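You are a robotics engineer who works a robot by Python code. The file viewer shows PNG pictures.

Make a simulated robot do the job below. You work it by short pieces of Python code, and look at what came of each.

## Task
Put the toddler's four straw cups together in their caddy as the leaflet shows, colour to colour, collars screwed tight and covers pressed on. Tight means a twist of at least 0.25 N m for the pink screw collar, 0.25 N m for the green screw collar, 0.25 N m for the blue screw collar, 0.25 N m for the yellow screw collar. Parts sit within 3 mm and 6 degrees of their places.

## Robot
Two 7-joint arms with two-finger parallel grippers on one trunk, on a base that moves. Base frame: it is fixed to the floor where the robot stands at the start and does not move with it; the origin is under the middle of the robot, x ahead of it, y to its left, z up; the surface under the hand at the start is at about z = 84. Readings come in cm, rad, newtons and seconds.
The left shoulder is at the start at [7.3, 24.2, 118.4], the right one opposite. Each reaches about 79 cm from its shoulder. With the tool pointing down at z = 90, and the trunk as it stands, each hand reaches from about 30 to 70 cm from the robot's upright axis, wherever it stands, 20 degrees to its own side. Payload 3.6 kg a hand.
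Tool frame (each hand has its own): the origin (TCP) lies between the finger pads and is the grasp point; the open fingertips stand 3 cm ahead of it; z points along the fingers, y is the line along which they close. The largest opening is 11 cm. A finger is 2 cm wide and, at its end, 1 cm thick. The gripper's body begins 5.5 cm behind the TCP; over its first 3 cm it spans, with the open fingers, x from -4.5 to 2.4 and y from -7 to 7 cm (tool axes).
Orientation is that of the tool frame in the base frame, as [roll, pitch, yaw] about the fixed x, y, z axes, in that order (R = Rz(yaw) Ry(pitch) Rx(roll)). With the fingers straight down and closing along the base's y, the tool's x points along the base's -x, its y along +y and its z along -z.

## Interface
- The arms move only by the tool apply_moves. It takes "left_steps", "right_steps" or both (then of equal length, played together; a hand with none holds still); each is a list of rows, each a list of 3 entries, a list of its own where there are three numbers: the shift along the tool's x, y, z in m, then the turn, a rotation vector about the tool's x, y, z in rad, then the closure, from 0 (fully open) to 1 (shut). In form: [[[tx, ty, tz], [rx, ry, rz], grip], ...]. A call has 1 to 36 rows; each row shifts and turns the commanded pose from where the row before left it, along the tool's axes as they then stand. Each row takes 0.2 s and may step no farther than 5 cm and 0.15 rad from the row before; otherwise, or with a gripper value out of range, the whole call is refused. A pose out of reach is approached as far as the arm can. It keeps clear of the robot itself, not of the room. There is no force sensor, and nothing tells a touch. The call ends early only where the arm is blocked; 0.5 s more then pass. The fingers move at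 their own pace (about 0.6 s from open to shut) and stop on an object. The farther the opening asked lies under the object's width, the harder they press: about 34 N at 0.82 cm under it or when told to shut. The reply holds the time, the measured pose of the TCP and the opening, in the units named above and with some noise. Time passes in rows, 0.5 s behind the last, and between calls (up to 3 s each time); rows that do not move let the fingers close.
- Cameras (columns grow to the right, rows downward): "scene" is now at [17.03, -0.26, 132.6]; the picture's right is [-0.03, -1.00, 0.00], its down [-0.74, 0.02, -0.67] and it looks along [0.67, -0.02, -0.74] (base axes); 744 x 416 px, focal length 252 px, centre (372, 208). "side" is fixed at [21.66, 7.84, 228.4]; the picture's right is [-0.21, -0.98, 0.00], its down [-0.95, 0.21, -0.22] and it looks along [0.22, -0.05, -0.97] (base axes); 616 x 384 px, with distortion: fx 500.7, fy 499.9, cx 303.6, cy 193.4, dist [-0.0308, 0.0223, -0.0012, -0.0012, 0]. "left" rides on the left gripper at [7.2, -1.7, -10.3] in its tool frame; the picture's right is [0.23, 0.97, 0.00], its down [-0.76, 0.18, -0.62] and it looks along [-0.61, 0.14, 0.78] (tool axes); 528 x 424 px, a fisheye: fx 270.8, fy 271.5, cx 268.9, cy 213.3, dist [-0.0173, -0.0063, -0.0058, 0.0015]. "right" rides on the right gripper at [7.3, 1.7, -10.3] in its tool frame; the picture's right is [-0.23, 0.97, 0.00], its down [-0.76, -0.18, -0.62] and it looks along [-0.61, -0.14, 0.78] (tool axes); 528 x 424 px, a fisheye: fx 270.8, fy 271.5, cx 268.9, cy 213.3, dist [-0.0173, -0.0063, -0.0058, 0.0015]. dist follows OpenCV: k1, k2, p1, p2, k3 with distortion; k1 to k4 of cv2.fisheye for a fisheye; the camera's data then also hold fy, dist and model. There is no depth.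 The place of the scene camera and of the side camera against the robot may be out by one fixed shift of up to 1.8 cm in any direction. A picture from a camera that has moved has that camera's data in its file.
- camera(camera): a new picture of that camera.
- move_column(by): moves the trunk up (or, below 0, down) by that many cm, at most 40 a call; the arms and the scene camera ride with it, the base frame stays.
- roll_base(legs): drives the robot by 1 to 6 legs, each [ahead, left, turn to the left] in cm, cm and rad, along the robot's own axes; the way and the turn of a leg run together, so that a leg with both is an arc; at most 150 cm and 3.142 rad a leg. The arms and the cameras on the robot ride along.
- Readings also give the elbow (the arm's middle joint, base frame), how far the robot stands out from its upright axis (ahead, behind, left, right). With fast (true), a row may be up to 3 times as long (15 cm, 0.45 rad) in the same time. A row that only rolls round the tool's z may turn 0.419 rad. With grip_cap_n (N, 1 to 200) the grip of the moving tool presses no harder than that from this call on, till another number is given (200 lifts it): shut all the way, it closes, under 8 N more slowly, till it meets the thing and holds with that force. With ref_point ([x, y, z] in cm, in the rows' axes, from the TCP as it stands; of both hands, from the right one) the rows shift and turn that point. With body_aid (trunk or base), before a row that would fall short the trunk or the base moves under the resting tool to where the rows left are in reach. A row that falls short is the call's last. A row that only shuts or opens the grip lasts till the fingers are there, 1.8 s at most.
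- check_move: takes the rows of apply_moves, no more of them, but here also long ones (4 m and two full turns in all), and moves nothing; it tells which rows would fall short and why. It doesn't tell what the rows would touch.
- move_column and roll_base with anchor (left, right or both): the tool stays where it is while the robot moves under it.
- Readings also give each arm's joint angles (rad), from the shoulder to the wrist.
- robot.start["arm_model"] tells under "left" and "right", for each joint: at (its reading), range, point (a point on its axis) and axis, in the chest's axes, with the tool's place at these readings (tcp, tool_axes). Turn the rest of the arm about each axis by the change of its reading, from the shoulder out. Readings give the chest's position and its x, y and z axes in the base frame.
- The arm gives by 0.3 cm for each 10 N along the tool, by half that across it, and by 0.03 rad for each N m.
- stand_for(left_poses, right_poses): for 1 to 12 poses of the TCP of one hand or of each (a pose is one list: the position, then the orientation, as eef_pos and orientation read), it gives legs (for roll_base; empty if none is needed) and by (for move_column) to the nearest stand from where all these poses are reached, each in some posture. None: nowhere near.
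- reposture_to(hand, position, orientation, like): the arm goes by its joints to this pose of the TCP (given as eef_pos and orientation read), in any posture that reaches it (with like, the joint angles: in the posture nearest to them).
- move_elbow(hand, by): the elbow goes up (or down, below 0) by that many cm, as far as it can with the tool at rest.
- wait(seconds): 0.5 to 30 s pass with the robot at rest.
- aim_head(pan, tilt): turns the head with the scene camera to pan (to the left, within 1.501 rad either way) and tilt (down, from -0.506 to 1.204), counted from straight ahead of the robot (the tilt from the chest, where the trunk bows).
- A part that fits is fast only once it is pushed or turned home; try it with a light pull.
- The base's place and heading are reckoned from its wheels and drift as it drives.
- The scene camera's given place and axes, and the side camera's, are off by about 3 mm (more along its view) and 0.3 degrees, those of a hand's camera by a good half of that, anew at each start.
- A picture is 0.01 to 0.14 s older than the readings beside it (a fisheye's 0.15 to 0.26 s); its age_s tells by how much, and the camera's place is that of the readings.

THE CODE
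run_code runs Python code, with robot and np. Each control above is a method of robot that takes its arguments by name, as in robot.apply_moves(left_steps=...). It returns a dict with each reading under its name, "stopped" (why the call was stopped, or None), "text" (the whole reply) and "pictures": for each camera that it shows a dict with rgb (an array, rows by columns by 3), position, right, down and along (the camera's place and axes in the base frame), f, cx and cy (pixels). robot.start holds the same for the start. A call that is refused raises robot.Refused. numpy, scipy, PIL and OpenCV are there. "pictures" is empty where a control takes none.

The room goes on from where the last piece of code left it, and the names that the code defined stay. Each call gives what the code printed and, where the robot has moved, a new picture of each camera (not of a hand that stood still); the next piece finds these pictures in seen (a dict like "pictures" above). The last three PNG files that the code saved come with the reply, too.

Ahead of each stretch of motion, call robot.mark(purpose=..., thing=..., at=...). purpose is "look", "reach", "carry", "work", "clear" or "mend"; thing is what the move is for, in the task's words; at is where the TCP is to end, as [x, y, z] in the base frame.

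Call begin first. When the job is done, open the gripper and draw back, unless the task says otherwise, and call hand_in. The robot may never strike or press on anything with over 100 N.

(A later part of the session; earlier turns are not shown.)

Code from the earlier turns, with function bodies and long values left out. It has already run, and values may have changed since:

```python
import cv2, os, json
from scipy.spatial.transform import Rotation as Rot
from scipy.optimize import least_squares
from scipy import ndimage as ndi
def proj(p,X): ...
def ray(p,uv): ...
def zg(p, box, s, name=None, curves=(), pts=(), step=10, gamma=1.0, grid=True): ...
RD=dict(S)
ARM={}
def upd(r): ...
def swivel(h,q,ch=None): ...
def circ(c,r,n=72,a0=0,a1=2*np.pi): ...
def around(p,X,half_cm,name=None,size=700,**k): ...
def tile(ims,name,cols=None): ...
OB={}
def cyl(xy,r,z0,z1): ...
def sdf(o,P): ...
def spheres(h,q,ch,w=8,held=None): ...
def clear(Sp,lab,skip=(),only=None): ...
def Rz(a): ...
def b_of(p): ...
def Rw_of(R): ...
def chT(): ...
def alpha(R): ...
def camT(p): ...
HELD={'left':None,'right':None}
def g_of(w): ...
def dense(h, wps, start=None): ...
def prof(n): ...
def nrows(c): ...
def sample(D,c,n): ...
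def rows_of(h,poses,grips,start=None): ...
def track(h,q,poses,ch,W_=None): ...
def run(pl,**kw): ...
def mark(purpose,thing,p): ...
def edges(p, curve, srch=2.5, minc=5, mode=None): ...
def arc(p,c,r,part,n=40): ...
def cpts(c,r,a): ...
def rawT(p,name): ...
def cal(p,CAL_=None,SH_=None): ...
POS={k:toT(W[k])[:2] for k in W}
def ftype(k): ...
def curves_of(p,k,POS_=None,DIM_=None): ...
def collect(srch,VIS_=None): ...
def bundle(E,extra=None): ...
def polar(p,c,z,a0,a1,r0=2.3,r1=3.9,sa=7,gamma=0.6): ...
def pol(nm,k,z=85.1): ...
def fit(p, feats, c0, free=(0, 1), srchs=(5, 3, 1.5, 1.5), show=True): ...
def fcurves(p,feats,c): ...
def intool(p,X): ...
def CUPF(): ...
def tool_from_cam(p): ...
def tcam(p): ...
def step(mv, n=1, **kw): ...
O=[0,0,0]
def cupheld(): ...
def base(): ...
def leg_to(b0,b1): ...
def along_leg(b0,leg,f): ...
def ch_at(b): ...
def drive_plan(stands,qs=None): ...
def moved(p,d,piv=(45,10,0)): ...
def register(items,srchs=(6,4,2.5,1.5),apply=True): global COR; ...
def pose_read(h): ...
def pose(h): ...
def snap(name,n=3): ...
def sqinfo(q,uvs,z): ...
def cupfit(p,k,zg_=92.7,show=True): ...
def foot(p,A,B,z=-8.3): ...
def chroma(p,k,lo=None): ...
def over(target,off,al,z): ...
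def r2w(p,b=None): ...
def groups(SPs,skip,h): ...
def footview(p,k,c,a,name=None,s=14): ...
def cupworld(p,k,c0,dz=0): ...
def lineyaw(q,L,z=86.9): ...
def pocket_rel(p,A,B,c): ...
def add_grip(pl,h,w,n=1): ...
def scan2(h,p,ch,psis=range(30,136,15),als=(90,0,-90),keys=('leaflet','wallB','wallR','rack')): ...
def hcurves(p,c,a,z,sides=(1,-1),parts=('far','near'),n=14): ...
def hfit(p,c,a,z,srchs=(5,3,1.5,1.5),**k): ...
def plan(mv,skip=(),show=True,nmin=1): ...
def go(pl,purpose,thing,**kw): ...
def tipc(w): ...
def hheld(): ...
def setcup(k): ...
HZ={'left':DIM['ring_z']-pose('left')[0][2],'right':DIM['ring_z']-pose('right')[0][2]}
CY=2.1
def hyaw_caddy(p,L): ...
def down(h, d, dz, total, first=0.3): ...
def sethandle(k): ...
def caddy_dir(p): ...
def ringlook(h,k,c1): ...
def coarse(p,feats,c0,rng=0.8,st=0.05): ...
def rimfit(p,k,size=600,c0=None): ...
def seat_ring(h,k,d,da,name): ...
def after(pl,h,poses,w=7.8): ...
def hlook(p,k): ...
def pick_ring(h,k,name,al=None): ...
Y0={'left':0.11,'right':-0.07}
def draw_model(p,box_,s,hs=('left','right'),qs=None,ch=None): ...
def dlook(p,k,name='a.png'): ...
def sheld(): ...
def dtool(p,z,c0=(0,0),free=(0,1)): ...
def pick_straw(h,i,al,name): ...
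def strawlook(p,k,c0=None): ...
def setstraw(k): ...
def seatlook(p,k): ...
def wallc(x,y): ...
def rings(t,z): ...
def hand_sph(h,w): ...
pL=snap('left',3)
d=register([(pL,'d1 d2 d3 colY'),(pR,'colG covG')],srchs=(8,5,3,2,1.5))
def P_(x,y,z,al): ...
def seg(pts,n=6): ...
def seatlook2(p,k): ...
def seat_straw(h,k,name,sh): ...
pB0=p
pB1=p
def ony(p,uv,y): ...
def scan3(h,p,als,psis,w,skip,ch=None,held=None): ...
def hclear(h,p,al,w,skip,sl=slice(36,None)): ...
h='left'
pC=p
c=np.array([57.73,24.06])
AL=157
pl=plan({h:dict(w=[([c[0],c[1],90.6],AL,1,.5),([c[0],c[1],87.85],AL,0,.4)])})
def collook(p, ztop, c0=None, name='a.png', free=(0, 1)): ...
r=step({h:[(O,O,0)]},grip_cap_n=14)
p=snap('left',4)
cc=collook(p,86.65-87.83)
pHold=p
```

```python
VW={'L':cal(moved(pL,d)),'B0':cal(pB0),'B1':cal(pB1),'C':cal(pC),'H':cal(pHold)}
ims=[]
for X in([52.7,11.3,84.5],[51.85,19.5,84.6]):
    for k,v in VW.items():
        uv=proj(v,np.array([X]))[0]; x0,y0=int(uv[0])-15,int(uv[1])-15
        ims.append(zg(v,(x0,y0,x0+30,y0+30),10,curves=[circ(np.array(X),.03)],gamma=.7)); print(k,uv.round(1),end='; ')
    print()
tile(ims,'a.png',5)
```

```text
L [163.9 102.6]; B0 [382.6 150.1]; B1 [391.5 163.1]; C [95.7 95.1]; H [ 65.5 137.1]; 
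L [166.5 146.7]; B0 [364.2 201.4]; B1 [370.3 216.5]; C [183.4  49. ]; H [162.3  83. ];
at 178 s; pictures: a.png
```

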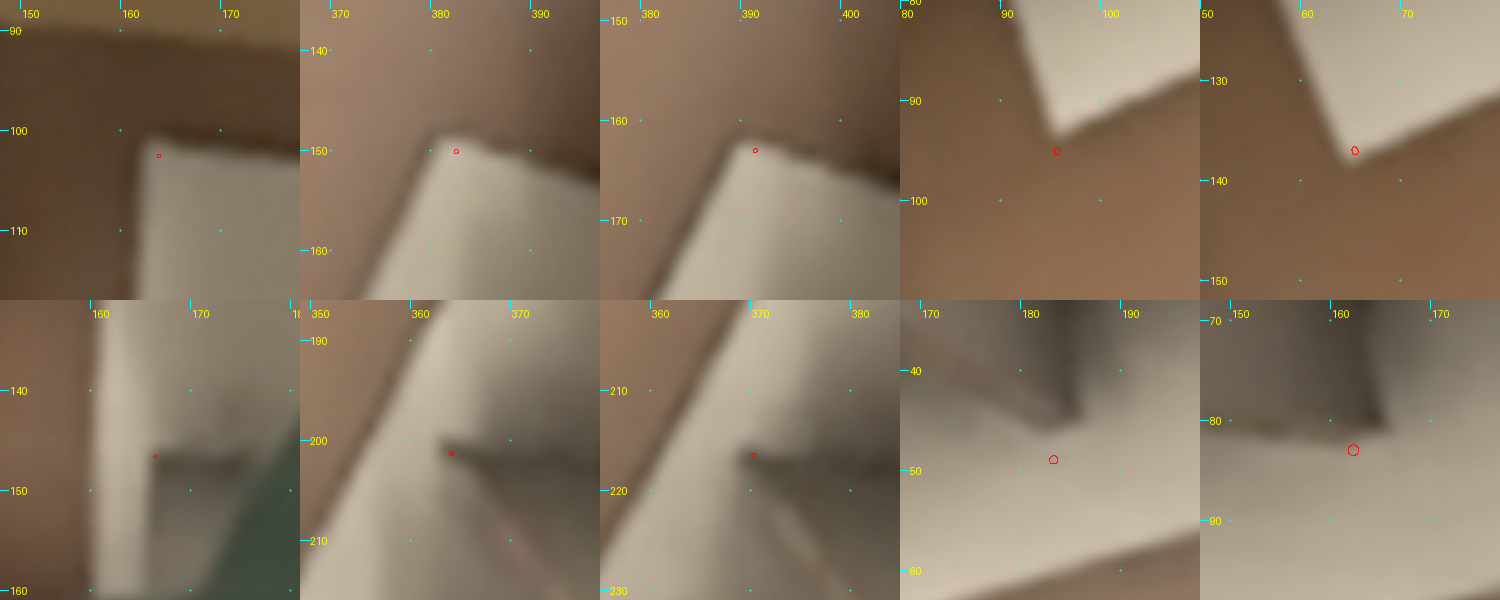

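```python
obs={'corner':{'L':(162.4,100.7),'B0':(381,148.3),'B1':(389.8,162),'C':(95.3,93.9),'H':(64.8,138.8)},'toe':{'L':(165.9,146),'B0':(363,199.9),'B1':(368.6,216.2),'C':(182.2,46.2),'H':(161,82.3)}}
for n,o in obs.items():
    f=lambda X: np.concatenate([proj(VW[k],X[None])[0]-uv for k,uv in o.items()])
    so=least_squares(f,[52.,15,84.5]); print(n,so.x,so.fun.round(1))
# collar: apparent radii in the near and far views, with the bottom silhouette
def ringfit(v,c,r,z,part,mode=None,s=2.5):
    x=np.array([c[0],c[1],r])
    for ss in(s,1.5,1.5):
        cc=np.array([x[0],x[1],z]); a=arc(v,cc,x[2],part); e,n,g,i=edges(v,cpts(cc,x[2],a),ss,mode=mode); a=a[i]
        so=least_squares(lambda x:((proj(v,cpts(np.array([x[0],x[1],z]),x[2],a))-e)*n).sum(1),x,loss='cauchy',f_scale=.4); x=so.x
    return x,np.median(np.abs(so.fun))
around(VW['H'],np.array([57.7,24,86.3]),3.6,'a.png',size=1100,grid=False,gamma=.6)
```

```text
corner [52.79  11.167 84.391] [ 1.3  0.9  1.2  0.4  1.3 -0.5  0.3  2.4  0.9 -0.7]
toe [51.792 19.429 84.483] [ 1.2  0.1  1.5  0.7  2.1 -0.6  0.5  2.2  0.6 -0.3]
at 178 s; pictures: a.png
```

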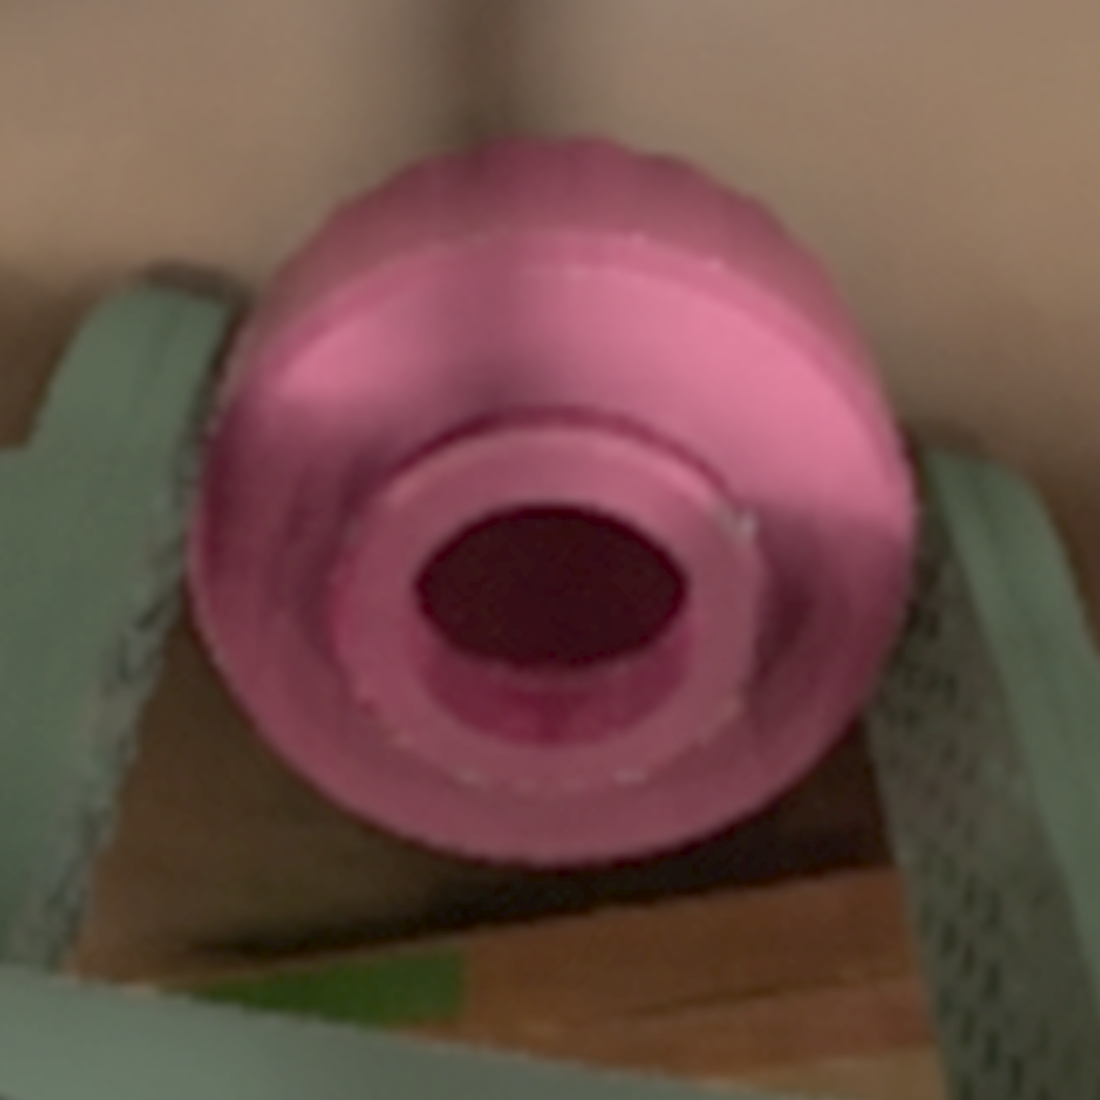

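```python
def cheld(r=2.78,z0=1.15,z1=3.5): return np.array([[(r-.55)*np.cos(a),(r-.55)*np.sin(a),z,.55] for a in np.arange(14)*2*np.pi/14 for z in(z0+.55,z1-.55)])
h='left'; del OB['colP']; HELD[h]=cheld(); HZ[h]=86.65-87.83; INH={h:np.array([-.08,.15])}
p0=pose(h)[0]; A0=157; A1=360-52
PKL={'P':np.array([67.66,32.45]),'G':np.array([68.13,20.48]),'B':np.array([68.52,8.43])}
tg=over(PKL['P'],INH[h],A1,0)
pl=plan({h:dict(w=[([p0[0]+.2,p0[1],90.6],A0,1,.6),([p0[0]+1.9,p0[1],93.3],A0,1.5,.7),([p0[0]+4.5,p0[1],99.3],A0,2,.8),([p0[0]+5,p0[1]+.8,107],A0+10,2.5),([tg[0],tg[1],107],A1,2),([tg[0],tg[1],101.8],A1,0,.45)])},skip=('table',))
for (ps,R),q_ in zip(pl[h]['poses'],pl[h]['qs']):
    S=spheres(h,q_,chT(),5.5,HELD[h]); print(ps.round(1),round(alpha(R)),clear(*S,('table',),only=('finger','held')),clear(*S,only=('hand','cam')))
after(pl,h,seg([[tg[0],tg[1],101.8,-52],[tg[0],tg[1],99.3,-52],[tg[0],tg[1],99.3,-188]],10),7.0)
```

```text
left 29 rows (halves): upper: leaflet 2.8@1, neckG 5.0@1, cupG 5.5@1 | hand: leaflet 2.5@10, neckP 3.2@7, cupP 3.3@3 | finger: neckP 1.1@58, leafbase 1.6@1, spoutP 1.9@56 | held: neckP 0.4@58, spoutP 0.8@56, leafbase 0.9@1
   q end [ 1.59  1.47 -1.84  1.57 -2.01  1.5  -0.51] margin j7 0.23 sw [64, 78, 83, 83, 83, 80, 76] miss 0.00
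  arm to arm 39.1 | check: every row is in reach
[57.9 24.2 88.5] 157 (1.08, 'leafbase', 'held') (3.28, 'cupP', 'hand')
[58.  24.2 89.9] 157 (2.14, 'leafbase', 'held') (3.19, 'leaflet', 'cam')
[58.8 24.2 91.9] 157 (2.37, 'caddy', 'held') (2.9, 'leaflet', 'cam')
[60.4 24.2 94.9] 157 (2.94, 'cupG', 'held') (2.75, 'leaflet', 'cam')
[61.8 24.2 98.2] 157 (1.7, 'cupG', 'held') (2.55, 'leaflet', 'cam')
[ 62.5  24.5 102.3] 161 (2.45, 'neckG', 'held') (4.12, 'leaflet', 'cam')
[ 62.8  25.  105.6] 168 (4.03, 'spoutG', 'held') (6.58, 'leaflet', 'cam')
[ 63.1  25.4 106.3] 176 (4.52, 'spoutG', 'held') (7.4, 'leaflet', 'cam')
[ 63.4  25.8 106.7] -176 (4.74, 'spoutG', 'held') (8.0, 'leaflet', 'cam')
[ 63.6  26.2 106.9] -168 (4.73, 'spoutG', 'finger') (8.58, 'leaflet', 'cam')
[ 63.9  26.7 107. ] -161 (4.73, 'spoutG', 'finger') (9.19, 'leaflet', 'cam')
[ 64.2  27.1 107. ] -153 (4.47, 'spoutP', 'held') (9.89, 'leaflet', 'cam')
[ 64.5  27.5 107. ] -145 (4.12, 'spoutP', 'held') (9.45, 'wallB', 'hand')
[ 64.7  27.9 107. ] -137 (3.84, 'spoutP', 'held') (8.68, 'wallB', 'hand')
[ 65.   28.3 107. ] -129 (3.5, 'spoutP', 'held') (8.0, 'wallB', 'hand')
[ 65.3  28.7 107. ] -121 (3.24, 'spoutP', 'held') (7.41, 'wallB', 'hand')
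[ 65.5  29.1 107. ] -113 (3.07, 'spoutP', 'held') (6.92, 'wallB', 'hand')
[ 65.8  29.5 107. ] -105 (2.9, 'spoutP', 'held') (6.53, 'wallB', 'hand')
[ 66.1  30.  107. ] -97 (2.81, 'spoutP', 'held') (6.25, 'wallB', 'hand')
[ 66.3  30.4 107. ] -89 (2.8, 'spoutP', 'held') (6.05, 'wallB', 'hand')
[ 66.6  30.8 107. ] -81 (2.8, 'spoutP', 'held') (5.71, 'wallB', 'hand')
[ 66.8  31.2 106.9] -74 (2.74, 'spoutP', 'held') (5.49, 'wallB', 'hand')
[ 67.1  31.5 106.8] -67 (2.62, 'spoutP', 'held') (5.37, 'wallB', 'hand')
[ 67.3  31.8 106.6] -61 (2.46, 'spoutP', 'held') (4.88, 'wallB', 'cam')
[ 67.5  32.1 106.1] -56 (2.14, 'spoutP', 'held') (4.15, 'wallB', 'cam')
[ 67.6  32.3 104.8] -52 (1.2, 'spoutP', 'held') (3.69, 'wallB', 'cam')
[ 67.6  32.3 103.3] -52 (0.75, 'spoutP', 'held') (3.69, 'wallB', 'cam')
[ 67.6  32.3 102.3] -52 (0.75, 'spoutP', 'held') (3.69, 'wallB', 'cam')
[ 67.6  32.3 101.8] -52 (0.4, 'neckP', 'held') (3.69, 'wallB', 'cam')
Traceback (most recent call last):
  File "code128", line 9, in <module>
    after(pl,h,seg([[tg[0],tg[1],101.8,-52],[tg[0],tg[1],99.3,-52],[tg[0],tg[1],99.3,-188]],10),7.0)
    ~~~~~^^^^^^^^^^^^^^^^^^^^^^^^^^^^^^^^^^^^^^^^^^^^^^^^^^^^^^^^^^^^^^^^^^^^^^^^^^^^^^^^^^^^^^^^^^^
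  File "code73", line 9, in after
    print('  then',qs[-1].round(2),'margin j%d %.2f'%(mg.argmin()+1,mg.min()),'sw %.0f'%np.degrees(swivel(h,qs[-1],chT())),groups([spheres(h,q,chT(),w) for q in qs],(),h))
                                                                                                                           ~~~~~~^^^^^^^^^^^^^^^^^^^^^^^^^^^^^^^^^^^^^^^^^
  File "code37", line 11, in groups
    d=(sdf(o,Sp[m,:3])-Sp[m,3]).min()
ValueError: zero-size array to reduction operation minimum which has no identity
at 178 s; pictures: scene, side
```

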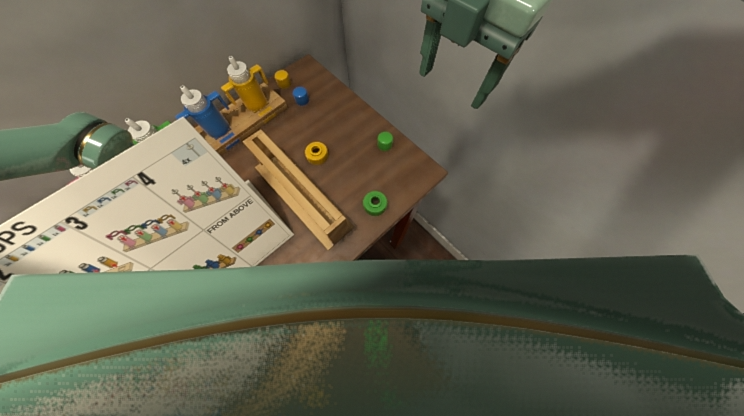

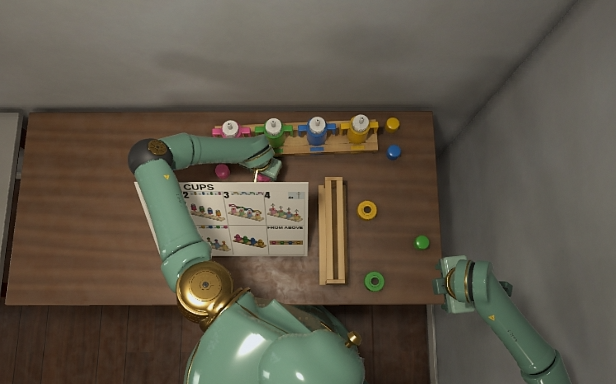

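```python
def after(pl,h,poses,w=7.8,skip=()):
    qs=track(h,pl[h]['qs'][-1] if pl else RD[h+'_joint angles'],poses,chT()); rg=ARM[h]['rg']; Q=np.array(qs); mg=np.minimum(Q-rg[:,0],rg[:,1]-Q).min(0)
    print('  then',qs[-1].round(2),'margin j%d %.2f'%(mg.argmin()+1,mg.min()),'sw %.0f'%np.degrees(swivel(h,qs[-1],chT())),groups([spheres(h,q,chT(),w,HELD[h]) for q in qs],skip,h))
pl=plan({h:dict(w=[([p0[0]+.2,p0[1],90.6],A0,1,.6),([p0[0]+1.9,p0[1],93.3],A0,1.5,.7),([p0[0]+4.3,p0[1]+.3,99.3],A0,2,.8),([p0[0]+5,p0[1]+.8,107],A0+10,2.5),([tg[0],tg[1],107],A1,2),([tg[0],tg[1],102.1],A1,0,.45)])},skip=('table',))
after(pl,h,seg([[tg[0],tg[1],101.8,-52],[tg[0],tg[1],99.3,-52],[tg[0],tg[1],99.3,-188]],10),7.0,('neckP',))
r=go(pl,'carry','pink screw collar')
p=snap('left',4); cc=collook(p,HZ[h],name=None) if False else None
qq=tcam(p); t=p['tool'][0]
Fh=[(1.03,HZ[h]+.5,(-80,80)),(2.65,HZ[h],(125,235))]; cc=fit(qq,Fh,coarse(qq,Fh,INH[h],rng=.4),srchs=(2,1.5,1.5))
cu=(np.r_[PKL['P'],0]-t)@Rz(np.radians(alpha(p['tool'][1]))); print('cup expected',cu[:2])
cur=[circ(np.r_[cu[:2],95.76-t[2]],2.87),circ(np.r_[cu[:2],95.76-t[2]],2.24),circ(np.r_[cu[:2],100.55-t[2]],.22)]
tile([zg(qq,(195,70,345,240),5,gamma=.65,grid=False),zg(qq,(195,70,345,240),5,curves=fcurves(qq,Fh,cc)+cur,gamma=.65,grid=False)],'a.png',2)
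```

```text
left 29 rows (halves): upper: leaflet 2.8@1, neckG 5.0@1, cupG 5.5@1 | hand: leaflet 2.4@10, neckP 3.2@7, cupP 3.3@3 | finger: neckP 1.4@58, leafbase 1.6@1, spoutP 1.9@58 | held: neckP 0.7@58, spoutP 0.8@54, leafbase 0.9@1
   q end [ 1.6   1.47 -1.84  1.58 -2.02  1.51 -0.52] margin j7 0.23 sw [64, 78, 83, 83, 83, 81, 77] miss 0.00
  arm to arm 39.1 | check: every row is in reach
  then [ 1.6   1.44 -1.94  1.54 -1.96  1.39 -2.85] margin j7 0.15 sw 73 upper:  | hand: wallB 3.7@9, spoutP 4.0@16 | finger: hP 0.5@20, cupP 0.8@10, hG 1.9@20 | held: cupP 0.0@11, hP 0.0@11, spoutP 0.8@2
left at [ 67.438  32.165 102.174] al -51.8 err [-0.153 -0.13   0.074] [ 0.07 -0.13  0.19] w 5.52 q [1.607, 1.478, -1.845, 1.587, -2.021, 1.51, -0.504] sw 77
  fit [-0.037  0.165  0.   ] [(38, -0.2, 0.3), (39, -0.3, 0.3)]
cup expected [-0.087  0.351]
at 184 s; pictures: scene, left, side, a.png
```

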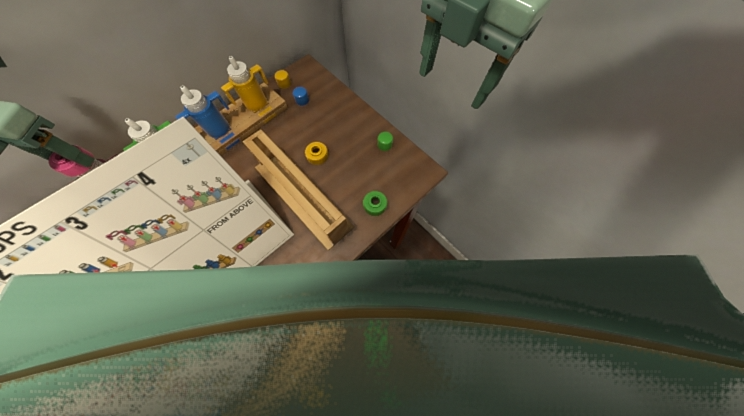

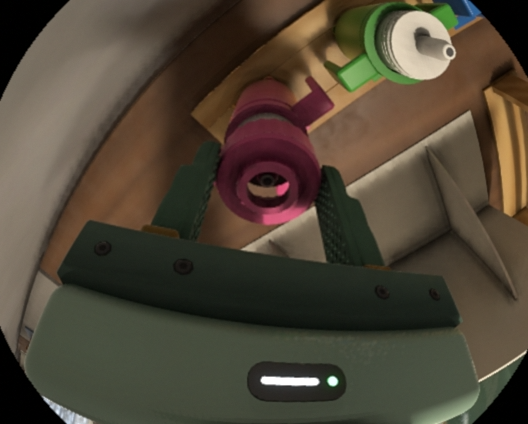

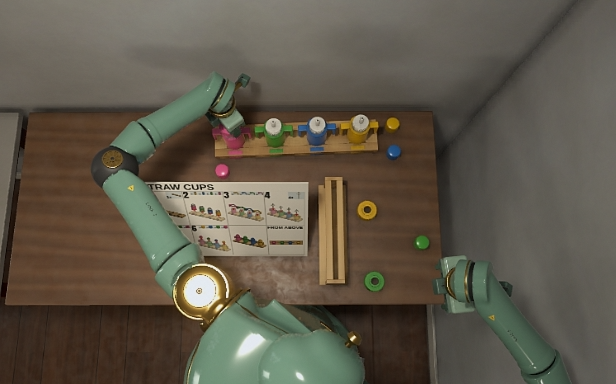

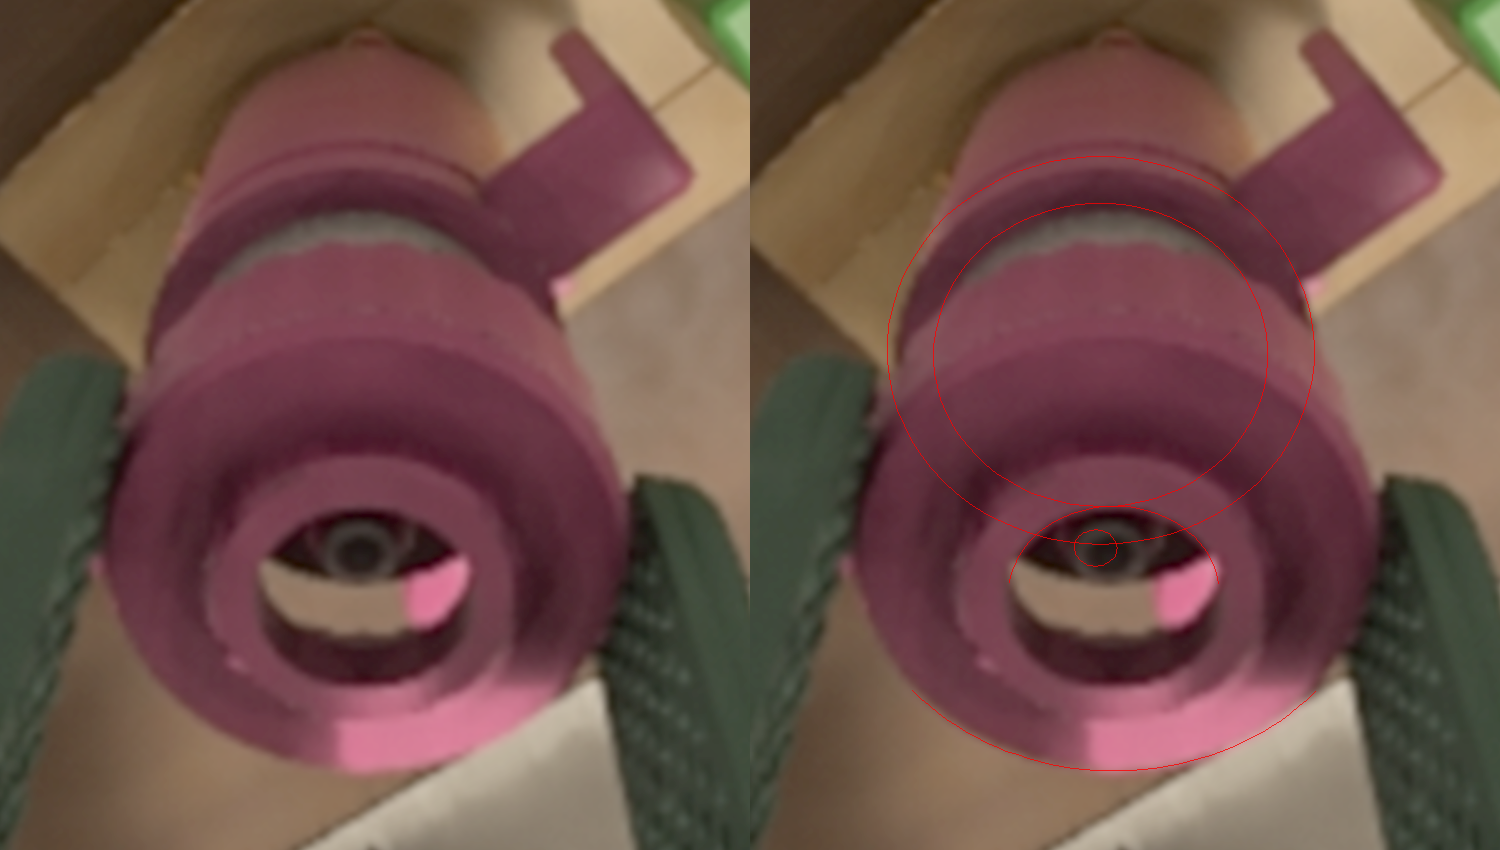

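```python
def bore(qq,c0,z,n=4):
    u=proj(qq,np.array([[c0[0],c0[1],z]]))[0]; g=cv2.GaussianBlur(qq['rgb'].astype(np.float32).mean(2),(0,0),.6)
    # ring template: dark bore inside a lighter wall
    best=None; a=np.linspace(0,2*np.pi,24,endpoint=False)
    for dx in np.arange(-.4,.41,.02):
        for dy in np.arange(-.4,.41,.02):
            c=np.array([c0[0]+dx,c0[1]+dy,z]); P=proj(qq,np.r_[cpts(c,.29,a),cpts(c,.1,a)]); v=ndi.map_coordinates(g,[P[:,1],P[:,0]],order=1)
            s=np.percentile(v[:24],35)-v[24:].mean()
            if best is None or s>best[0]: best=(s,c[:2])
    return best[1]
def cuplook(p,k,c0,name='a.png'):
    h=p['name']; qq=tcam(p); t=p['tool'][0]
    Fh=[(1.03,HZ[h]+.5,(-80,80)),(2.65,HZ[h],(125,235))]; cc=fit(qq,Fh,coarse(qq,Fh,INH[h],rng=.4),srchs=(2,1.5,1.5))
    sp=bore(qq,c0,100.55-t[2]); Fn=[(2.2,95.76-t[2],(-48,48))]; nk=fit(qq,Fn,sp,srchs=(2,1.5,1.5))
    cur=fcurves(qq,Fn,nk)+[circ(np.r_[sp,100.55-t[2]],.22)]
    zg(qq,(195,70,345,240),5,name,curves=fcurves(qq,Fh,cc)+cur,gamma=.65,grid=False)
    print('collar',cc[:2],'spout',sp,'neck',nk[:2]); return cc[:2],sp,nk[:2]
pP0=p; cc,sp,nk=cuplook(p,'P',cu[:2])
```

```text
fit [-0.037  0.165  0.   ] [(38, -0.2, 0.3), (39, -0.3, 0.3)]
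  fit [-0.173  0.241  0.   ] [(40, 0.0, 0.2)]
collar [-0.037  0.165] spout [-0.107  0.211] neck [-0.173  0.241]
at 184 s; pictures: a.png
```

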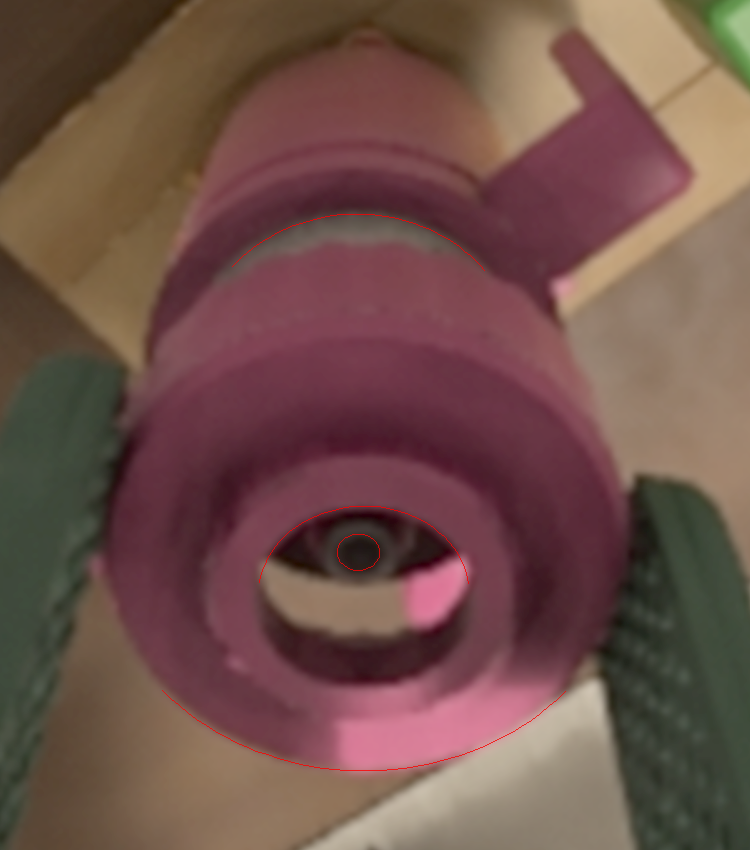

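```python
mark('carry','pink screw collar',[67.5,32.3,100.15])
z0=pose(h)[0][2]; r=down(h,[-.08,.055],.6,1.95)
def spoutlook(p,name='a.png',zs=100.55,c0=None):
    # collar in the hand and the spout through it; the spout's height over the collar from the offset along the view
    h=p['name']; qq=tcam(p); t=p['tool'][0]
    Fh=[(1.03,HZ[h]+.5,(-80,80)),(2.65,HZ[h],(125,235))]; Fo=Fh[1:]+[(2.69,HZ[h]-2.25,(-45,45))]
    cc=fit(qq,Fo,INH[h],srchs=(2.5,1.5,1.5),show=False)
    sp=bore(qq,cc[:2] if c0 is None else c0,zs-t[2])
    if name: zg(qq,(195,70,345,240),5,name,curves=fcurves(qq,Fo,cc)+[circ(np.r_[sp,zs-t[2]],.22)],gamma=.65,grid=False)
    print('z %.2f'%t[2],'collar',cc[:2],'spout',sp,'px',proj(qq,np.array([np.r_[sp,zs-t[2]]]))[0]); return cc[:2],sp
spoutlook(pP0,None); p=snap(h,4); pP1=p; spoutlook(p)
```

```text
left at [ 67.53   32.283 100.112] al -51.8 moved [ 0.092  0.119 -2.062] tilt [-0.01 -0.19] w 5.52 q [1.559, 1.459, -1.857, 1.56, -1.99, 1.433, -0.482]
z 102.17 collar [-0.013  0.154] spout [-0.113  0.214] px [266.608 180.557]
z 100.11 collar [-0.004  0.17 ] spout [-0.084  0.05 ] px [270.028 204.585]
at 186 s; pictures: scene, left, side, a.png
```

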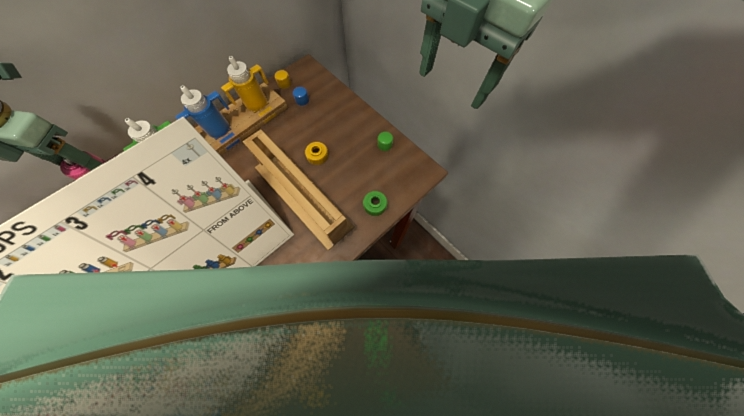

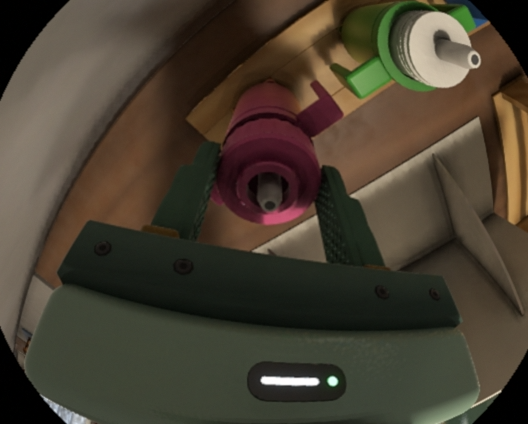

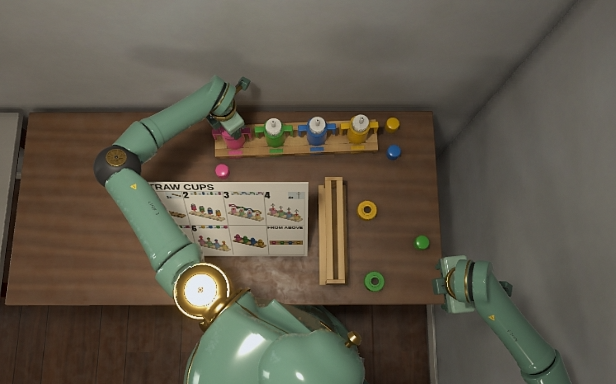

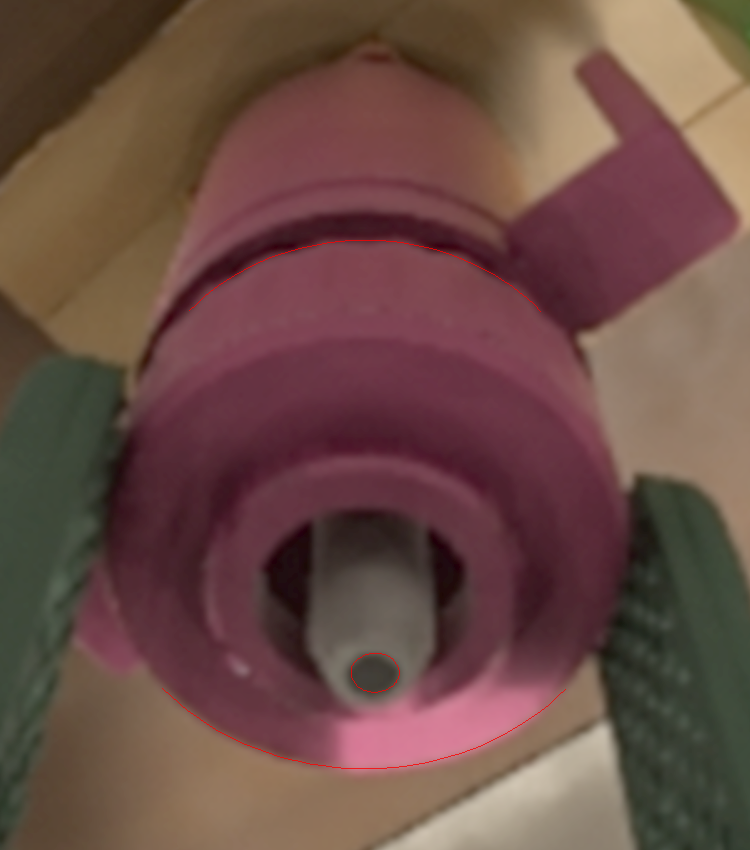

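```python
r=step({h:[([-.02,.08,.25],O,None),([0,0,.25],O,None)]})
p=snap(h,4); pP2=p; spoutlook(p)
```

```text
left at [ 67.37   32.266 100.143] al -51.7 moved [-0.16  -0.018  0.031] tilt [ 0.13 -0.49] w 5.52 q [1.555, 1.457, -1.857, 1.564, -1.993, 1.426, -0.473]
z 100.14 collar [-0.002  0.17 ] spout [-0.262  0.05 ] px [269.147 207.195]
at 186 s; pictures: scene, side, a.png
```

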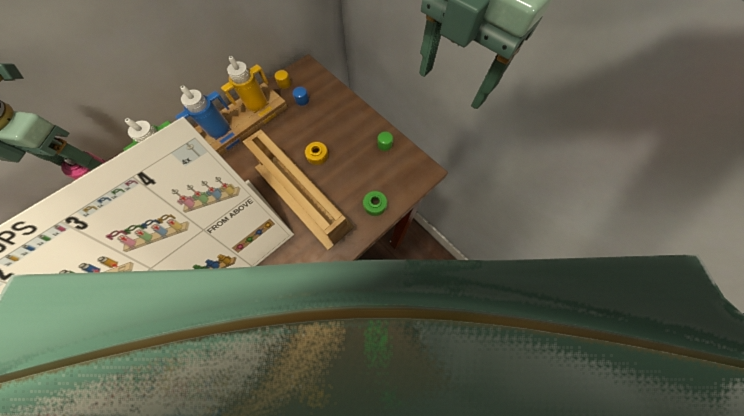

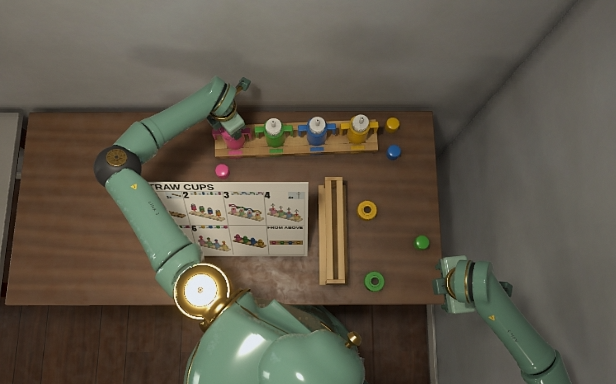

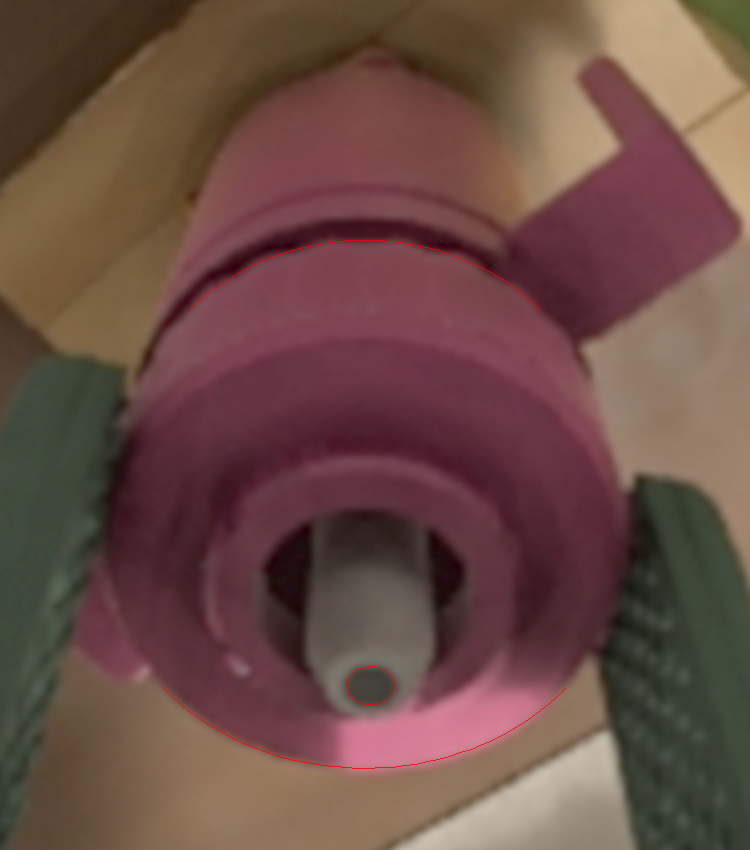

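```python
print(OB['table'])
def trace(p,uv):
    d=ray(p,uv); t=np.full(len(uv),2.); 
    for _ in range(60):
        X=p['position']+d*t[:,None]; s=np.min([sdf(o,X) for o in OB.values()],0); t=np.minimum(t+s,120)
    return p['position']+d*t[:,None],t
def gmask(h):
    m=np.full((424,528),255,np.uint8)
    P=np.array([[0,260],[55,250],[80,210],[125,205],[180,125],[215,125],[225,60],[335,60],[350,150],[400,245],[450,262],[528,420],[528,424],[0,424]])
    if h=='right': P=P*[-1,1]+[538,0]
    cv2.fillPoly(m,[P.astype(np.int32)],0); yy,xx=np.mgrid[:424,:528]; m[np.hypot(xx-268.9,yy-213.3)>275]=0; return m
def relpose(p0,p1,show=False):
    a,b=cal(p0),cal(p1); t,R=p0['tool']; h=p0['name']
    def prep(p):
        g=p['rgb'].astype(np.float32).mean(2); g=np.log(g+8); g=cv2.GaussianBlur(g,(0,0),.8)-cv2.GaussianBlur(g,(0,0),6); return np.clip(128+g*250,0,255).astype(np.uint8)
    g0,g1=prep(p0),prep(p1); pts=cv2.goodFeaturesToTrack(g0,250,.01,7,mask=gmask(h),blockSize=7).reshape(-1,2)
    X,dist=trace(a,pts.astype(float)); ok=dist<70; pts,X=pts[ok],X[ok]
    init=proj(b,X).astype(np.float32)
    lk=dict(winSize=(15,15),maxLevel=1,criteria=(3,50,.001))
    p2,st,_=cv2.calcOpticalFlowPyrLK(g0,g1,pts.reshape(-1,1,2),init.reshape(-1,1,2).copy(),flags=cv2.OPTFLOW_USE_INITIAL_FLOW,**lk); p2=p2.reshape(-1,2); ok=st.ravel()>0
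    X,p2,pts=X[ok],p2[ok],pts[ok]
    def f(x):
        Rw=Rot.from_rotvec(np.radians(x[3:])).as_matrix(); return (proj(a,(X-t-x[:3])@Rw+t)-p2).ravel()
    so=least_squares(f,np.zeros(6),loss='cauchy',f_scale=.2); s=np.median(np.abs(so.fun))
    sd=np.sqrt(np.diag(np.linalg.inv(so.jac.T@so.jac)))*s*1.5
    print('moved (world cm)',so.x[:3].round(3),'turn deg',so.x[3:].round(3),'n',len(X),'res %.2f'%s,'sd',sd.round(3)); return so.x
relpose(pP0,pP1); relpose(pP1,pP2)
print(robot.check_move(left_steps=[[[0,0,0],[0,0,.3],1]]*8)['text'])
```

```text
('b', array([49. , 34.8, 79.2]), array([29., 62.,  5.]), array([[1., 0., 0.],
       [0., 1., 0.],
       [0., 0., 1.]]))
moved (world cm) [-0.036  0.108 -1.877] turn deg [-0.02  -0.019  0.461] n 124 res 0.84 sd [0.05  0.056 0.109 0.244 0.211 0.164]
moved (world cm) [ 0.002 -0.047 -0.143] turn deg [ 0.056 -0.28   0.002] n 117 res 0.11 sd [0.003 0.004 0.006 0.017 0.014 0.012]
every row is in reach
at 186 s; pictures: scene, side
```

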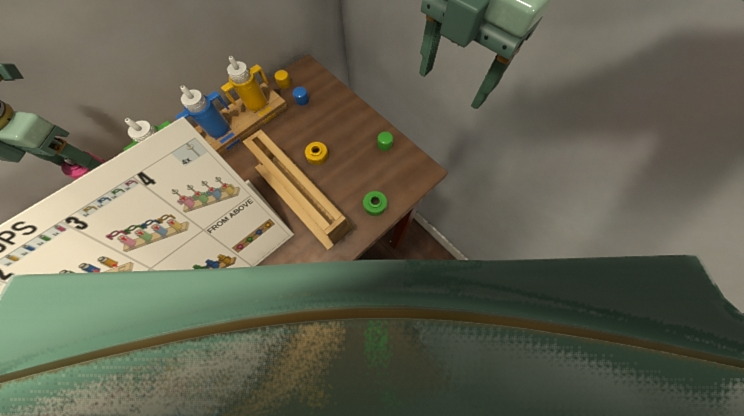

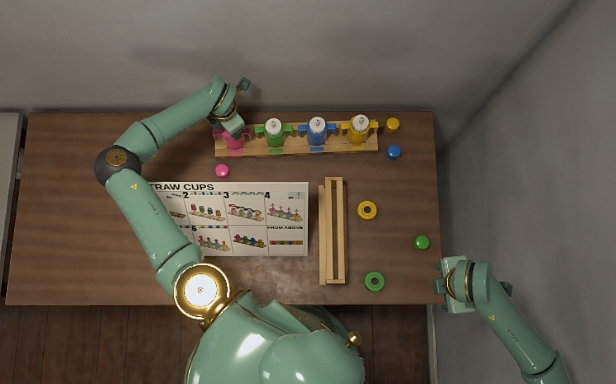

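```python
S0=snap('side',6); C0=snap('scene',4)
def rolls(deg,dz=0.,w=None,vmax=.33):
    # eased roll about the tool's axis; a sink of dz goes into the slow first and last rows
    a=np.radians(abs(deg)); s=np.sign(deg)
    if a<=.28: return [([0,0,dz/2],[0,0,s*a/2],w),([0,0,dz/2],[0,0,s*a/2],None)]
    m=a-.28; n=1
    while True:
        pr=np.minimum(1,np.minimum(np.arange(1,n+1),np.arange(n,0,-1))*.75)
        if pr.sum()*vmax>=m: break
        n+=1
    return [([0,0,dz/2],[0,0,s*.14],w)]+[(O,[0,0,s*x],None) for x in pr/pr.sum()*m]+[([0,0,dz/2],[0,0,s*.14],None)]
print([round(x[1][2],2) for x in rolls(135)])
mark('work','pink screw collar',pose(h)[0])
r=step({h:rolls(135,.08)})
p=snap(h,4); pP3=p; spoutlook(p)
```

```text
[np.float64(0.14), np.float64(0.24), np.float64(0.32), np.float64(0.32), np.float64(0.32), np.float64(0.32), np.float64(0.32), np.float64(0.24), np.float64(0.14)]
left at [67.414 32.536 99.942] al 173.3 moved [ 0.044  0.27  -0.2  ] tilt [ 0.21 -0.24] w 5.52 q [1.508, 1.459, -1.81, 1.559, -1.997, 1.431, -2.836]
z 99.94 collar [0.    0.177] spout [-0.12   0.157] px [267.575 207.023]
at 188 s; pictures: scene, left, side, a.png
```

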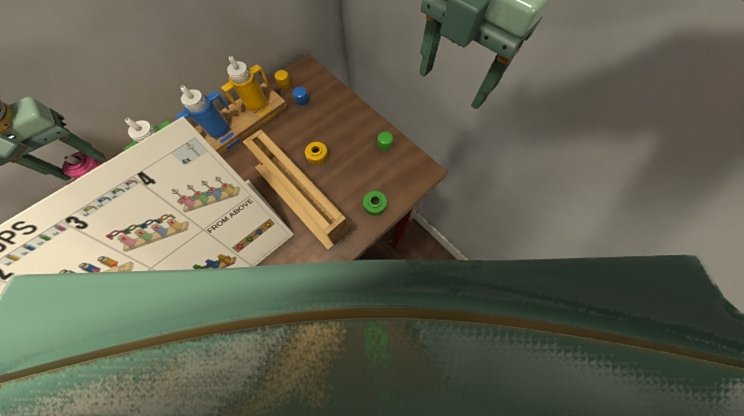

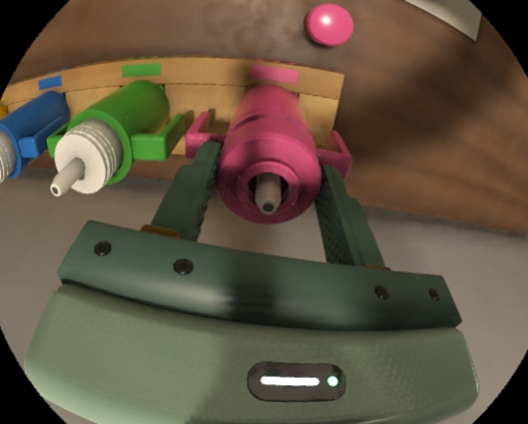

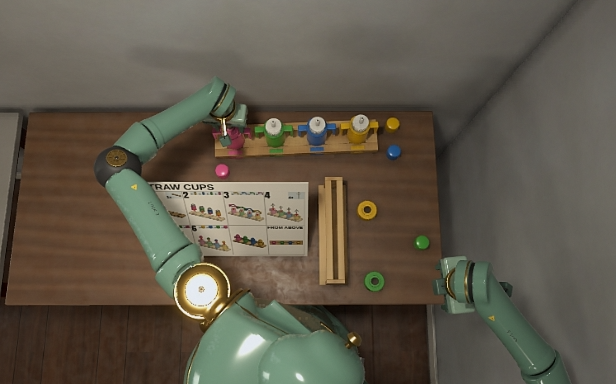

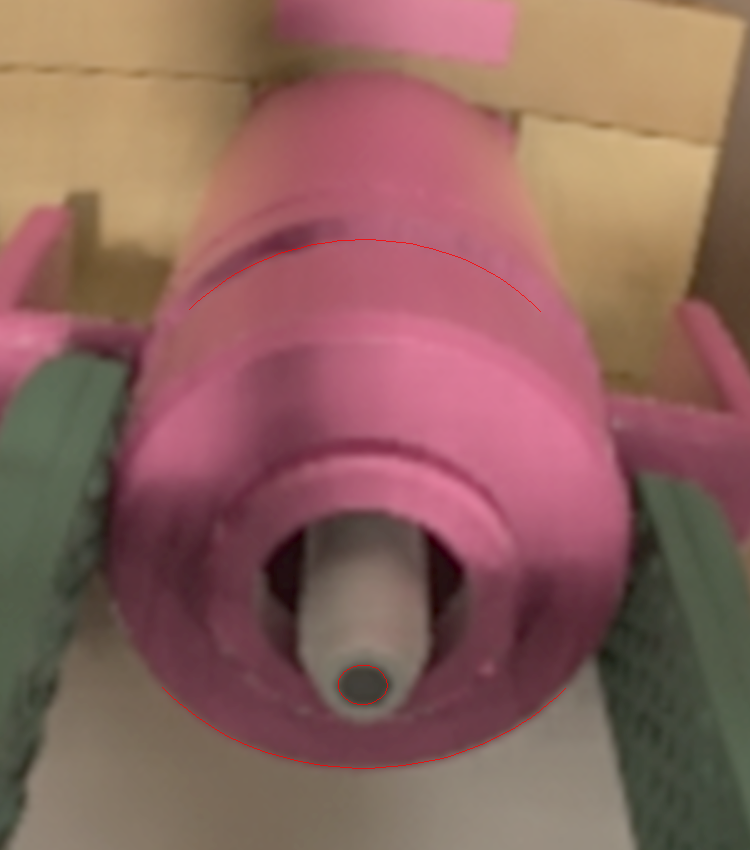

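```python
mark('work','pink screw collar',pose(h)[0])
r=step({h:[([0,0,-.25],O,6.8)]})
p=snap(h,4); pP4=p; relpose(pP3,pP4); spoutlook(p)
P_=np.array([robot.camera(camera=h)['pictures'][h]['position'] for _ in range(6)]); print(P_.std(0))
```

```text
left at [67.472 32.291 99.848] al 173.3 moved [ 0.059 -0.244 -0.094] tilt [ 0.25 -0.14] w 6.8 q [1.506, 1.457, -1.808, 1.56, -1.998, 1.433, -2.833]
moved (world cm) [ 0.013 -0.102 -0.096] turn deg [ 0.095  0.089 -2.625] n 88 res 0.22 sd [0.024 0.016 0.02  0.06  0.101 0.048]
z 99.85 collar [-0.038  0.045] spout [-0.078  0.005] px [271.08  208.189]
[0. 0. 0.]
at 189 s; pictures: scene, left, side, a.png
```

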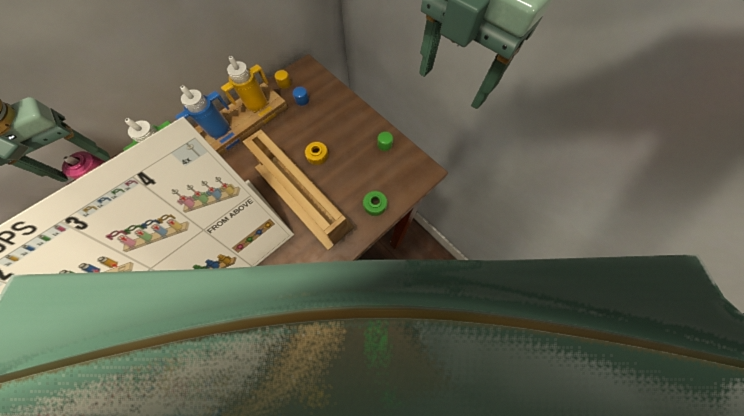

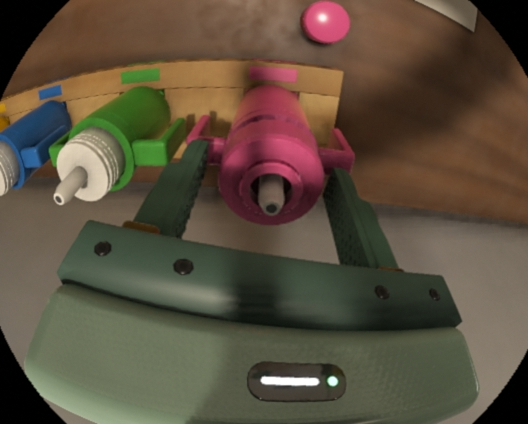

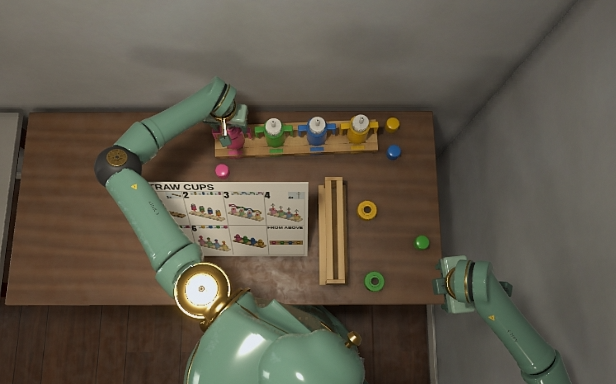

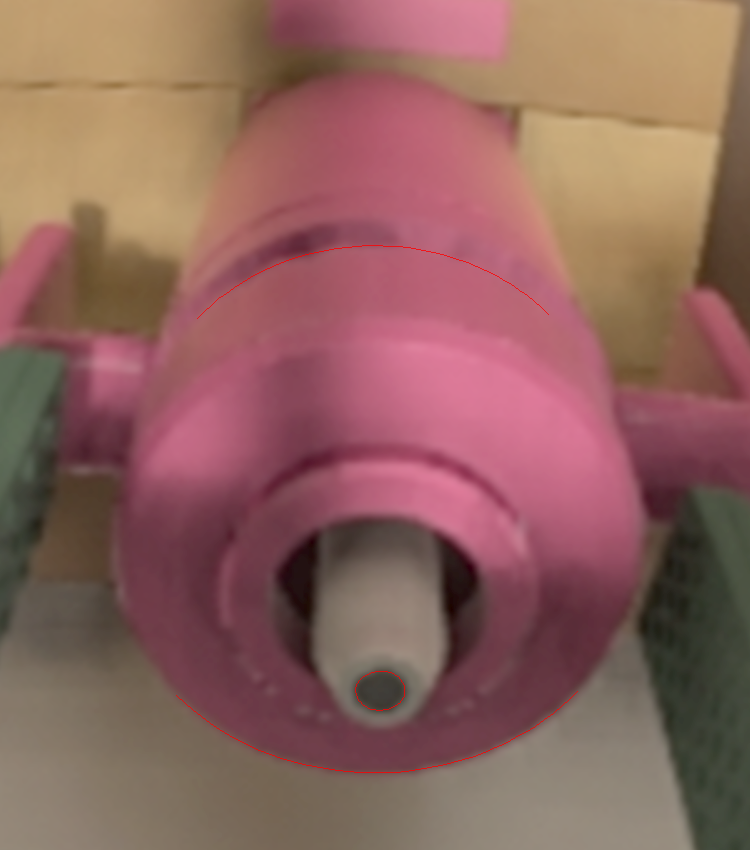

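```python
for _ in range(5):
    r_=robot.camera(camera=h); pc=r_['pictures'][h]; print(r_.get('time_s'),pc.get('age_s'),np.round(pc['position'],3),pc['rgb'][100,100], [k for k in r_ if k!='pictures'][:4])
print(r_['text'])
p=snap(h,4); relpose(pP4,p); pP5=p
```

```text
None 0.196 [ 65.58  17.42 110.28] [170 131  75] ['stopped', 'text', 'taken']
None 0.196 [ 65.58  17.42 110.28] [174 134  78] ['stopped', 'text', 'taken']
None 0.196 [ 65.58  17.42 110.28] [173 134  77] ['stopped', 'text', 'taken']
None 0.196 [ 65.58  17.42 110.28] [165 126  73] ['stopped', 'text', 'taken']
None 0.196 [ 65.58  17.42 110.28] [163 125  72] ['stopped', 'text', 'taken']
taken
moved (world cm) [-0.001  0.     0.001] turn deg [ 0.003 -0.003  0.001] n 92 res 0.01 sd [0.    0.    0.    0.001 0.001 0.001]
at 189 s; pictures: none, as the robot has not moved
```

```python
def settle(h,n=4,t=.5):
    upd(robot.wait(seconds=t)); return snap(h,n)
pP5=settle(h); relpose(pP4,pP5); spoutlook(pP5); print(pose(h)[0],alpha(pose(h)[1]))
q=cal(pP5); c_,yaw,im=hfit(q,PKL['P'],CY+90,95.76); im.save('b.png')
```

```text
moved (world cm) [ 0.005  0.011 -0.004] turn deg [-0.005 -0.061  0.04 ] n 92 res 0.08 sd [0.004 0.003 0.004 0.012 0.017 0.009]
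z 99.86 collar [-0.023  0.053] spout [-0.063  0.013] px [270.988 207.753]
[67.47  32.302 99.858] 173.32073950821754
  handle [67.486 32.346] yaw 93.8 [(5, 0.1), (7, 0.0), (10, 0.2), (5, 0.2), (6, 0.1)]
at 190 s; pictures: scene, side, a.png, b.png
```

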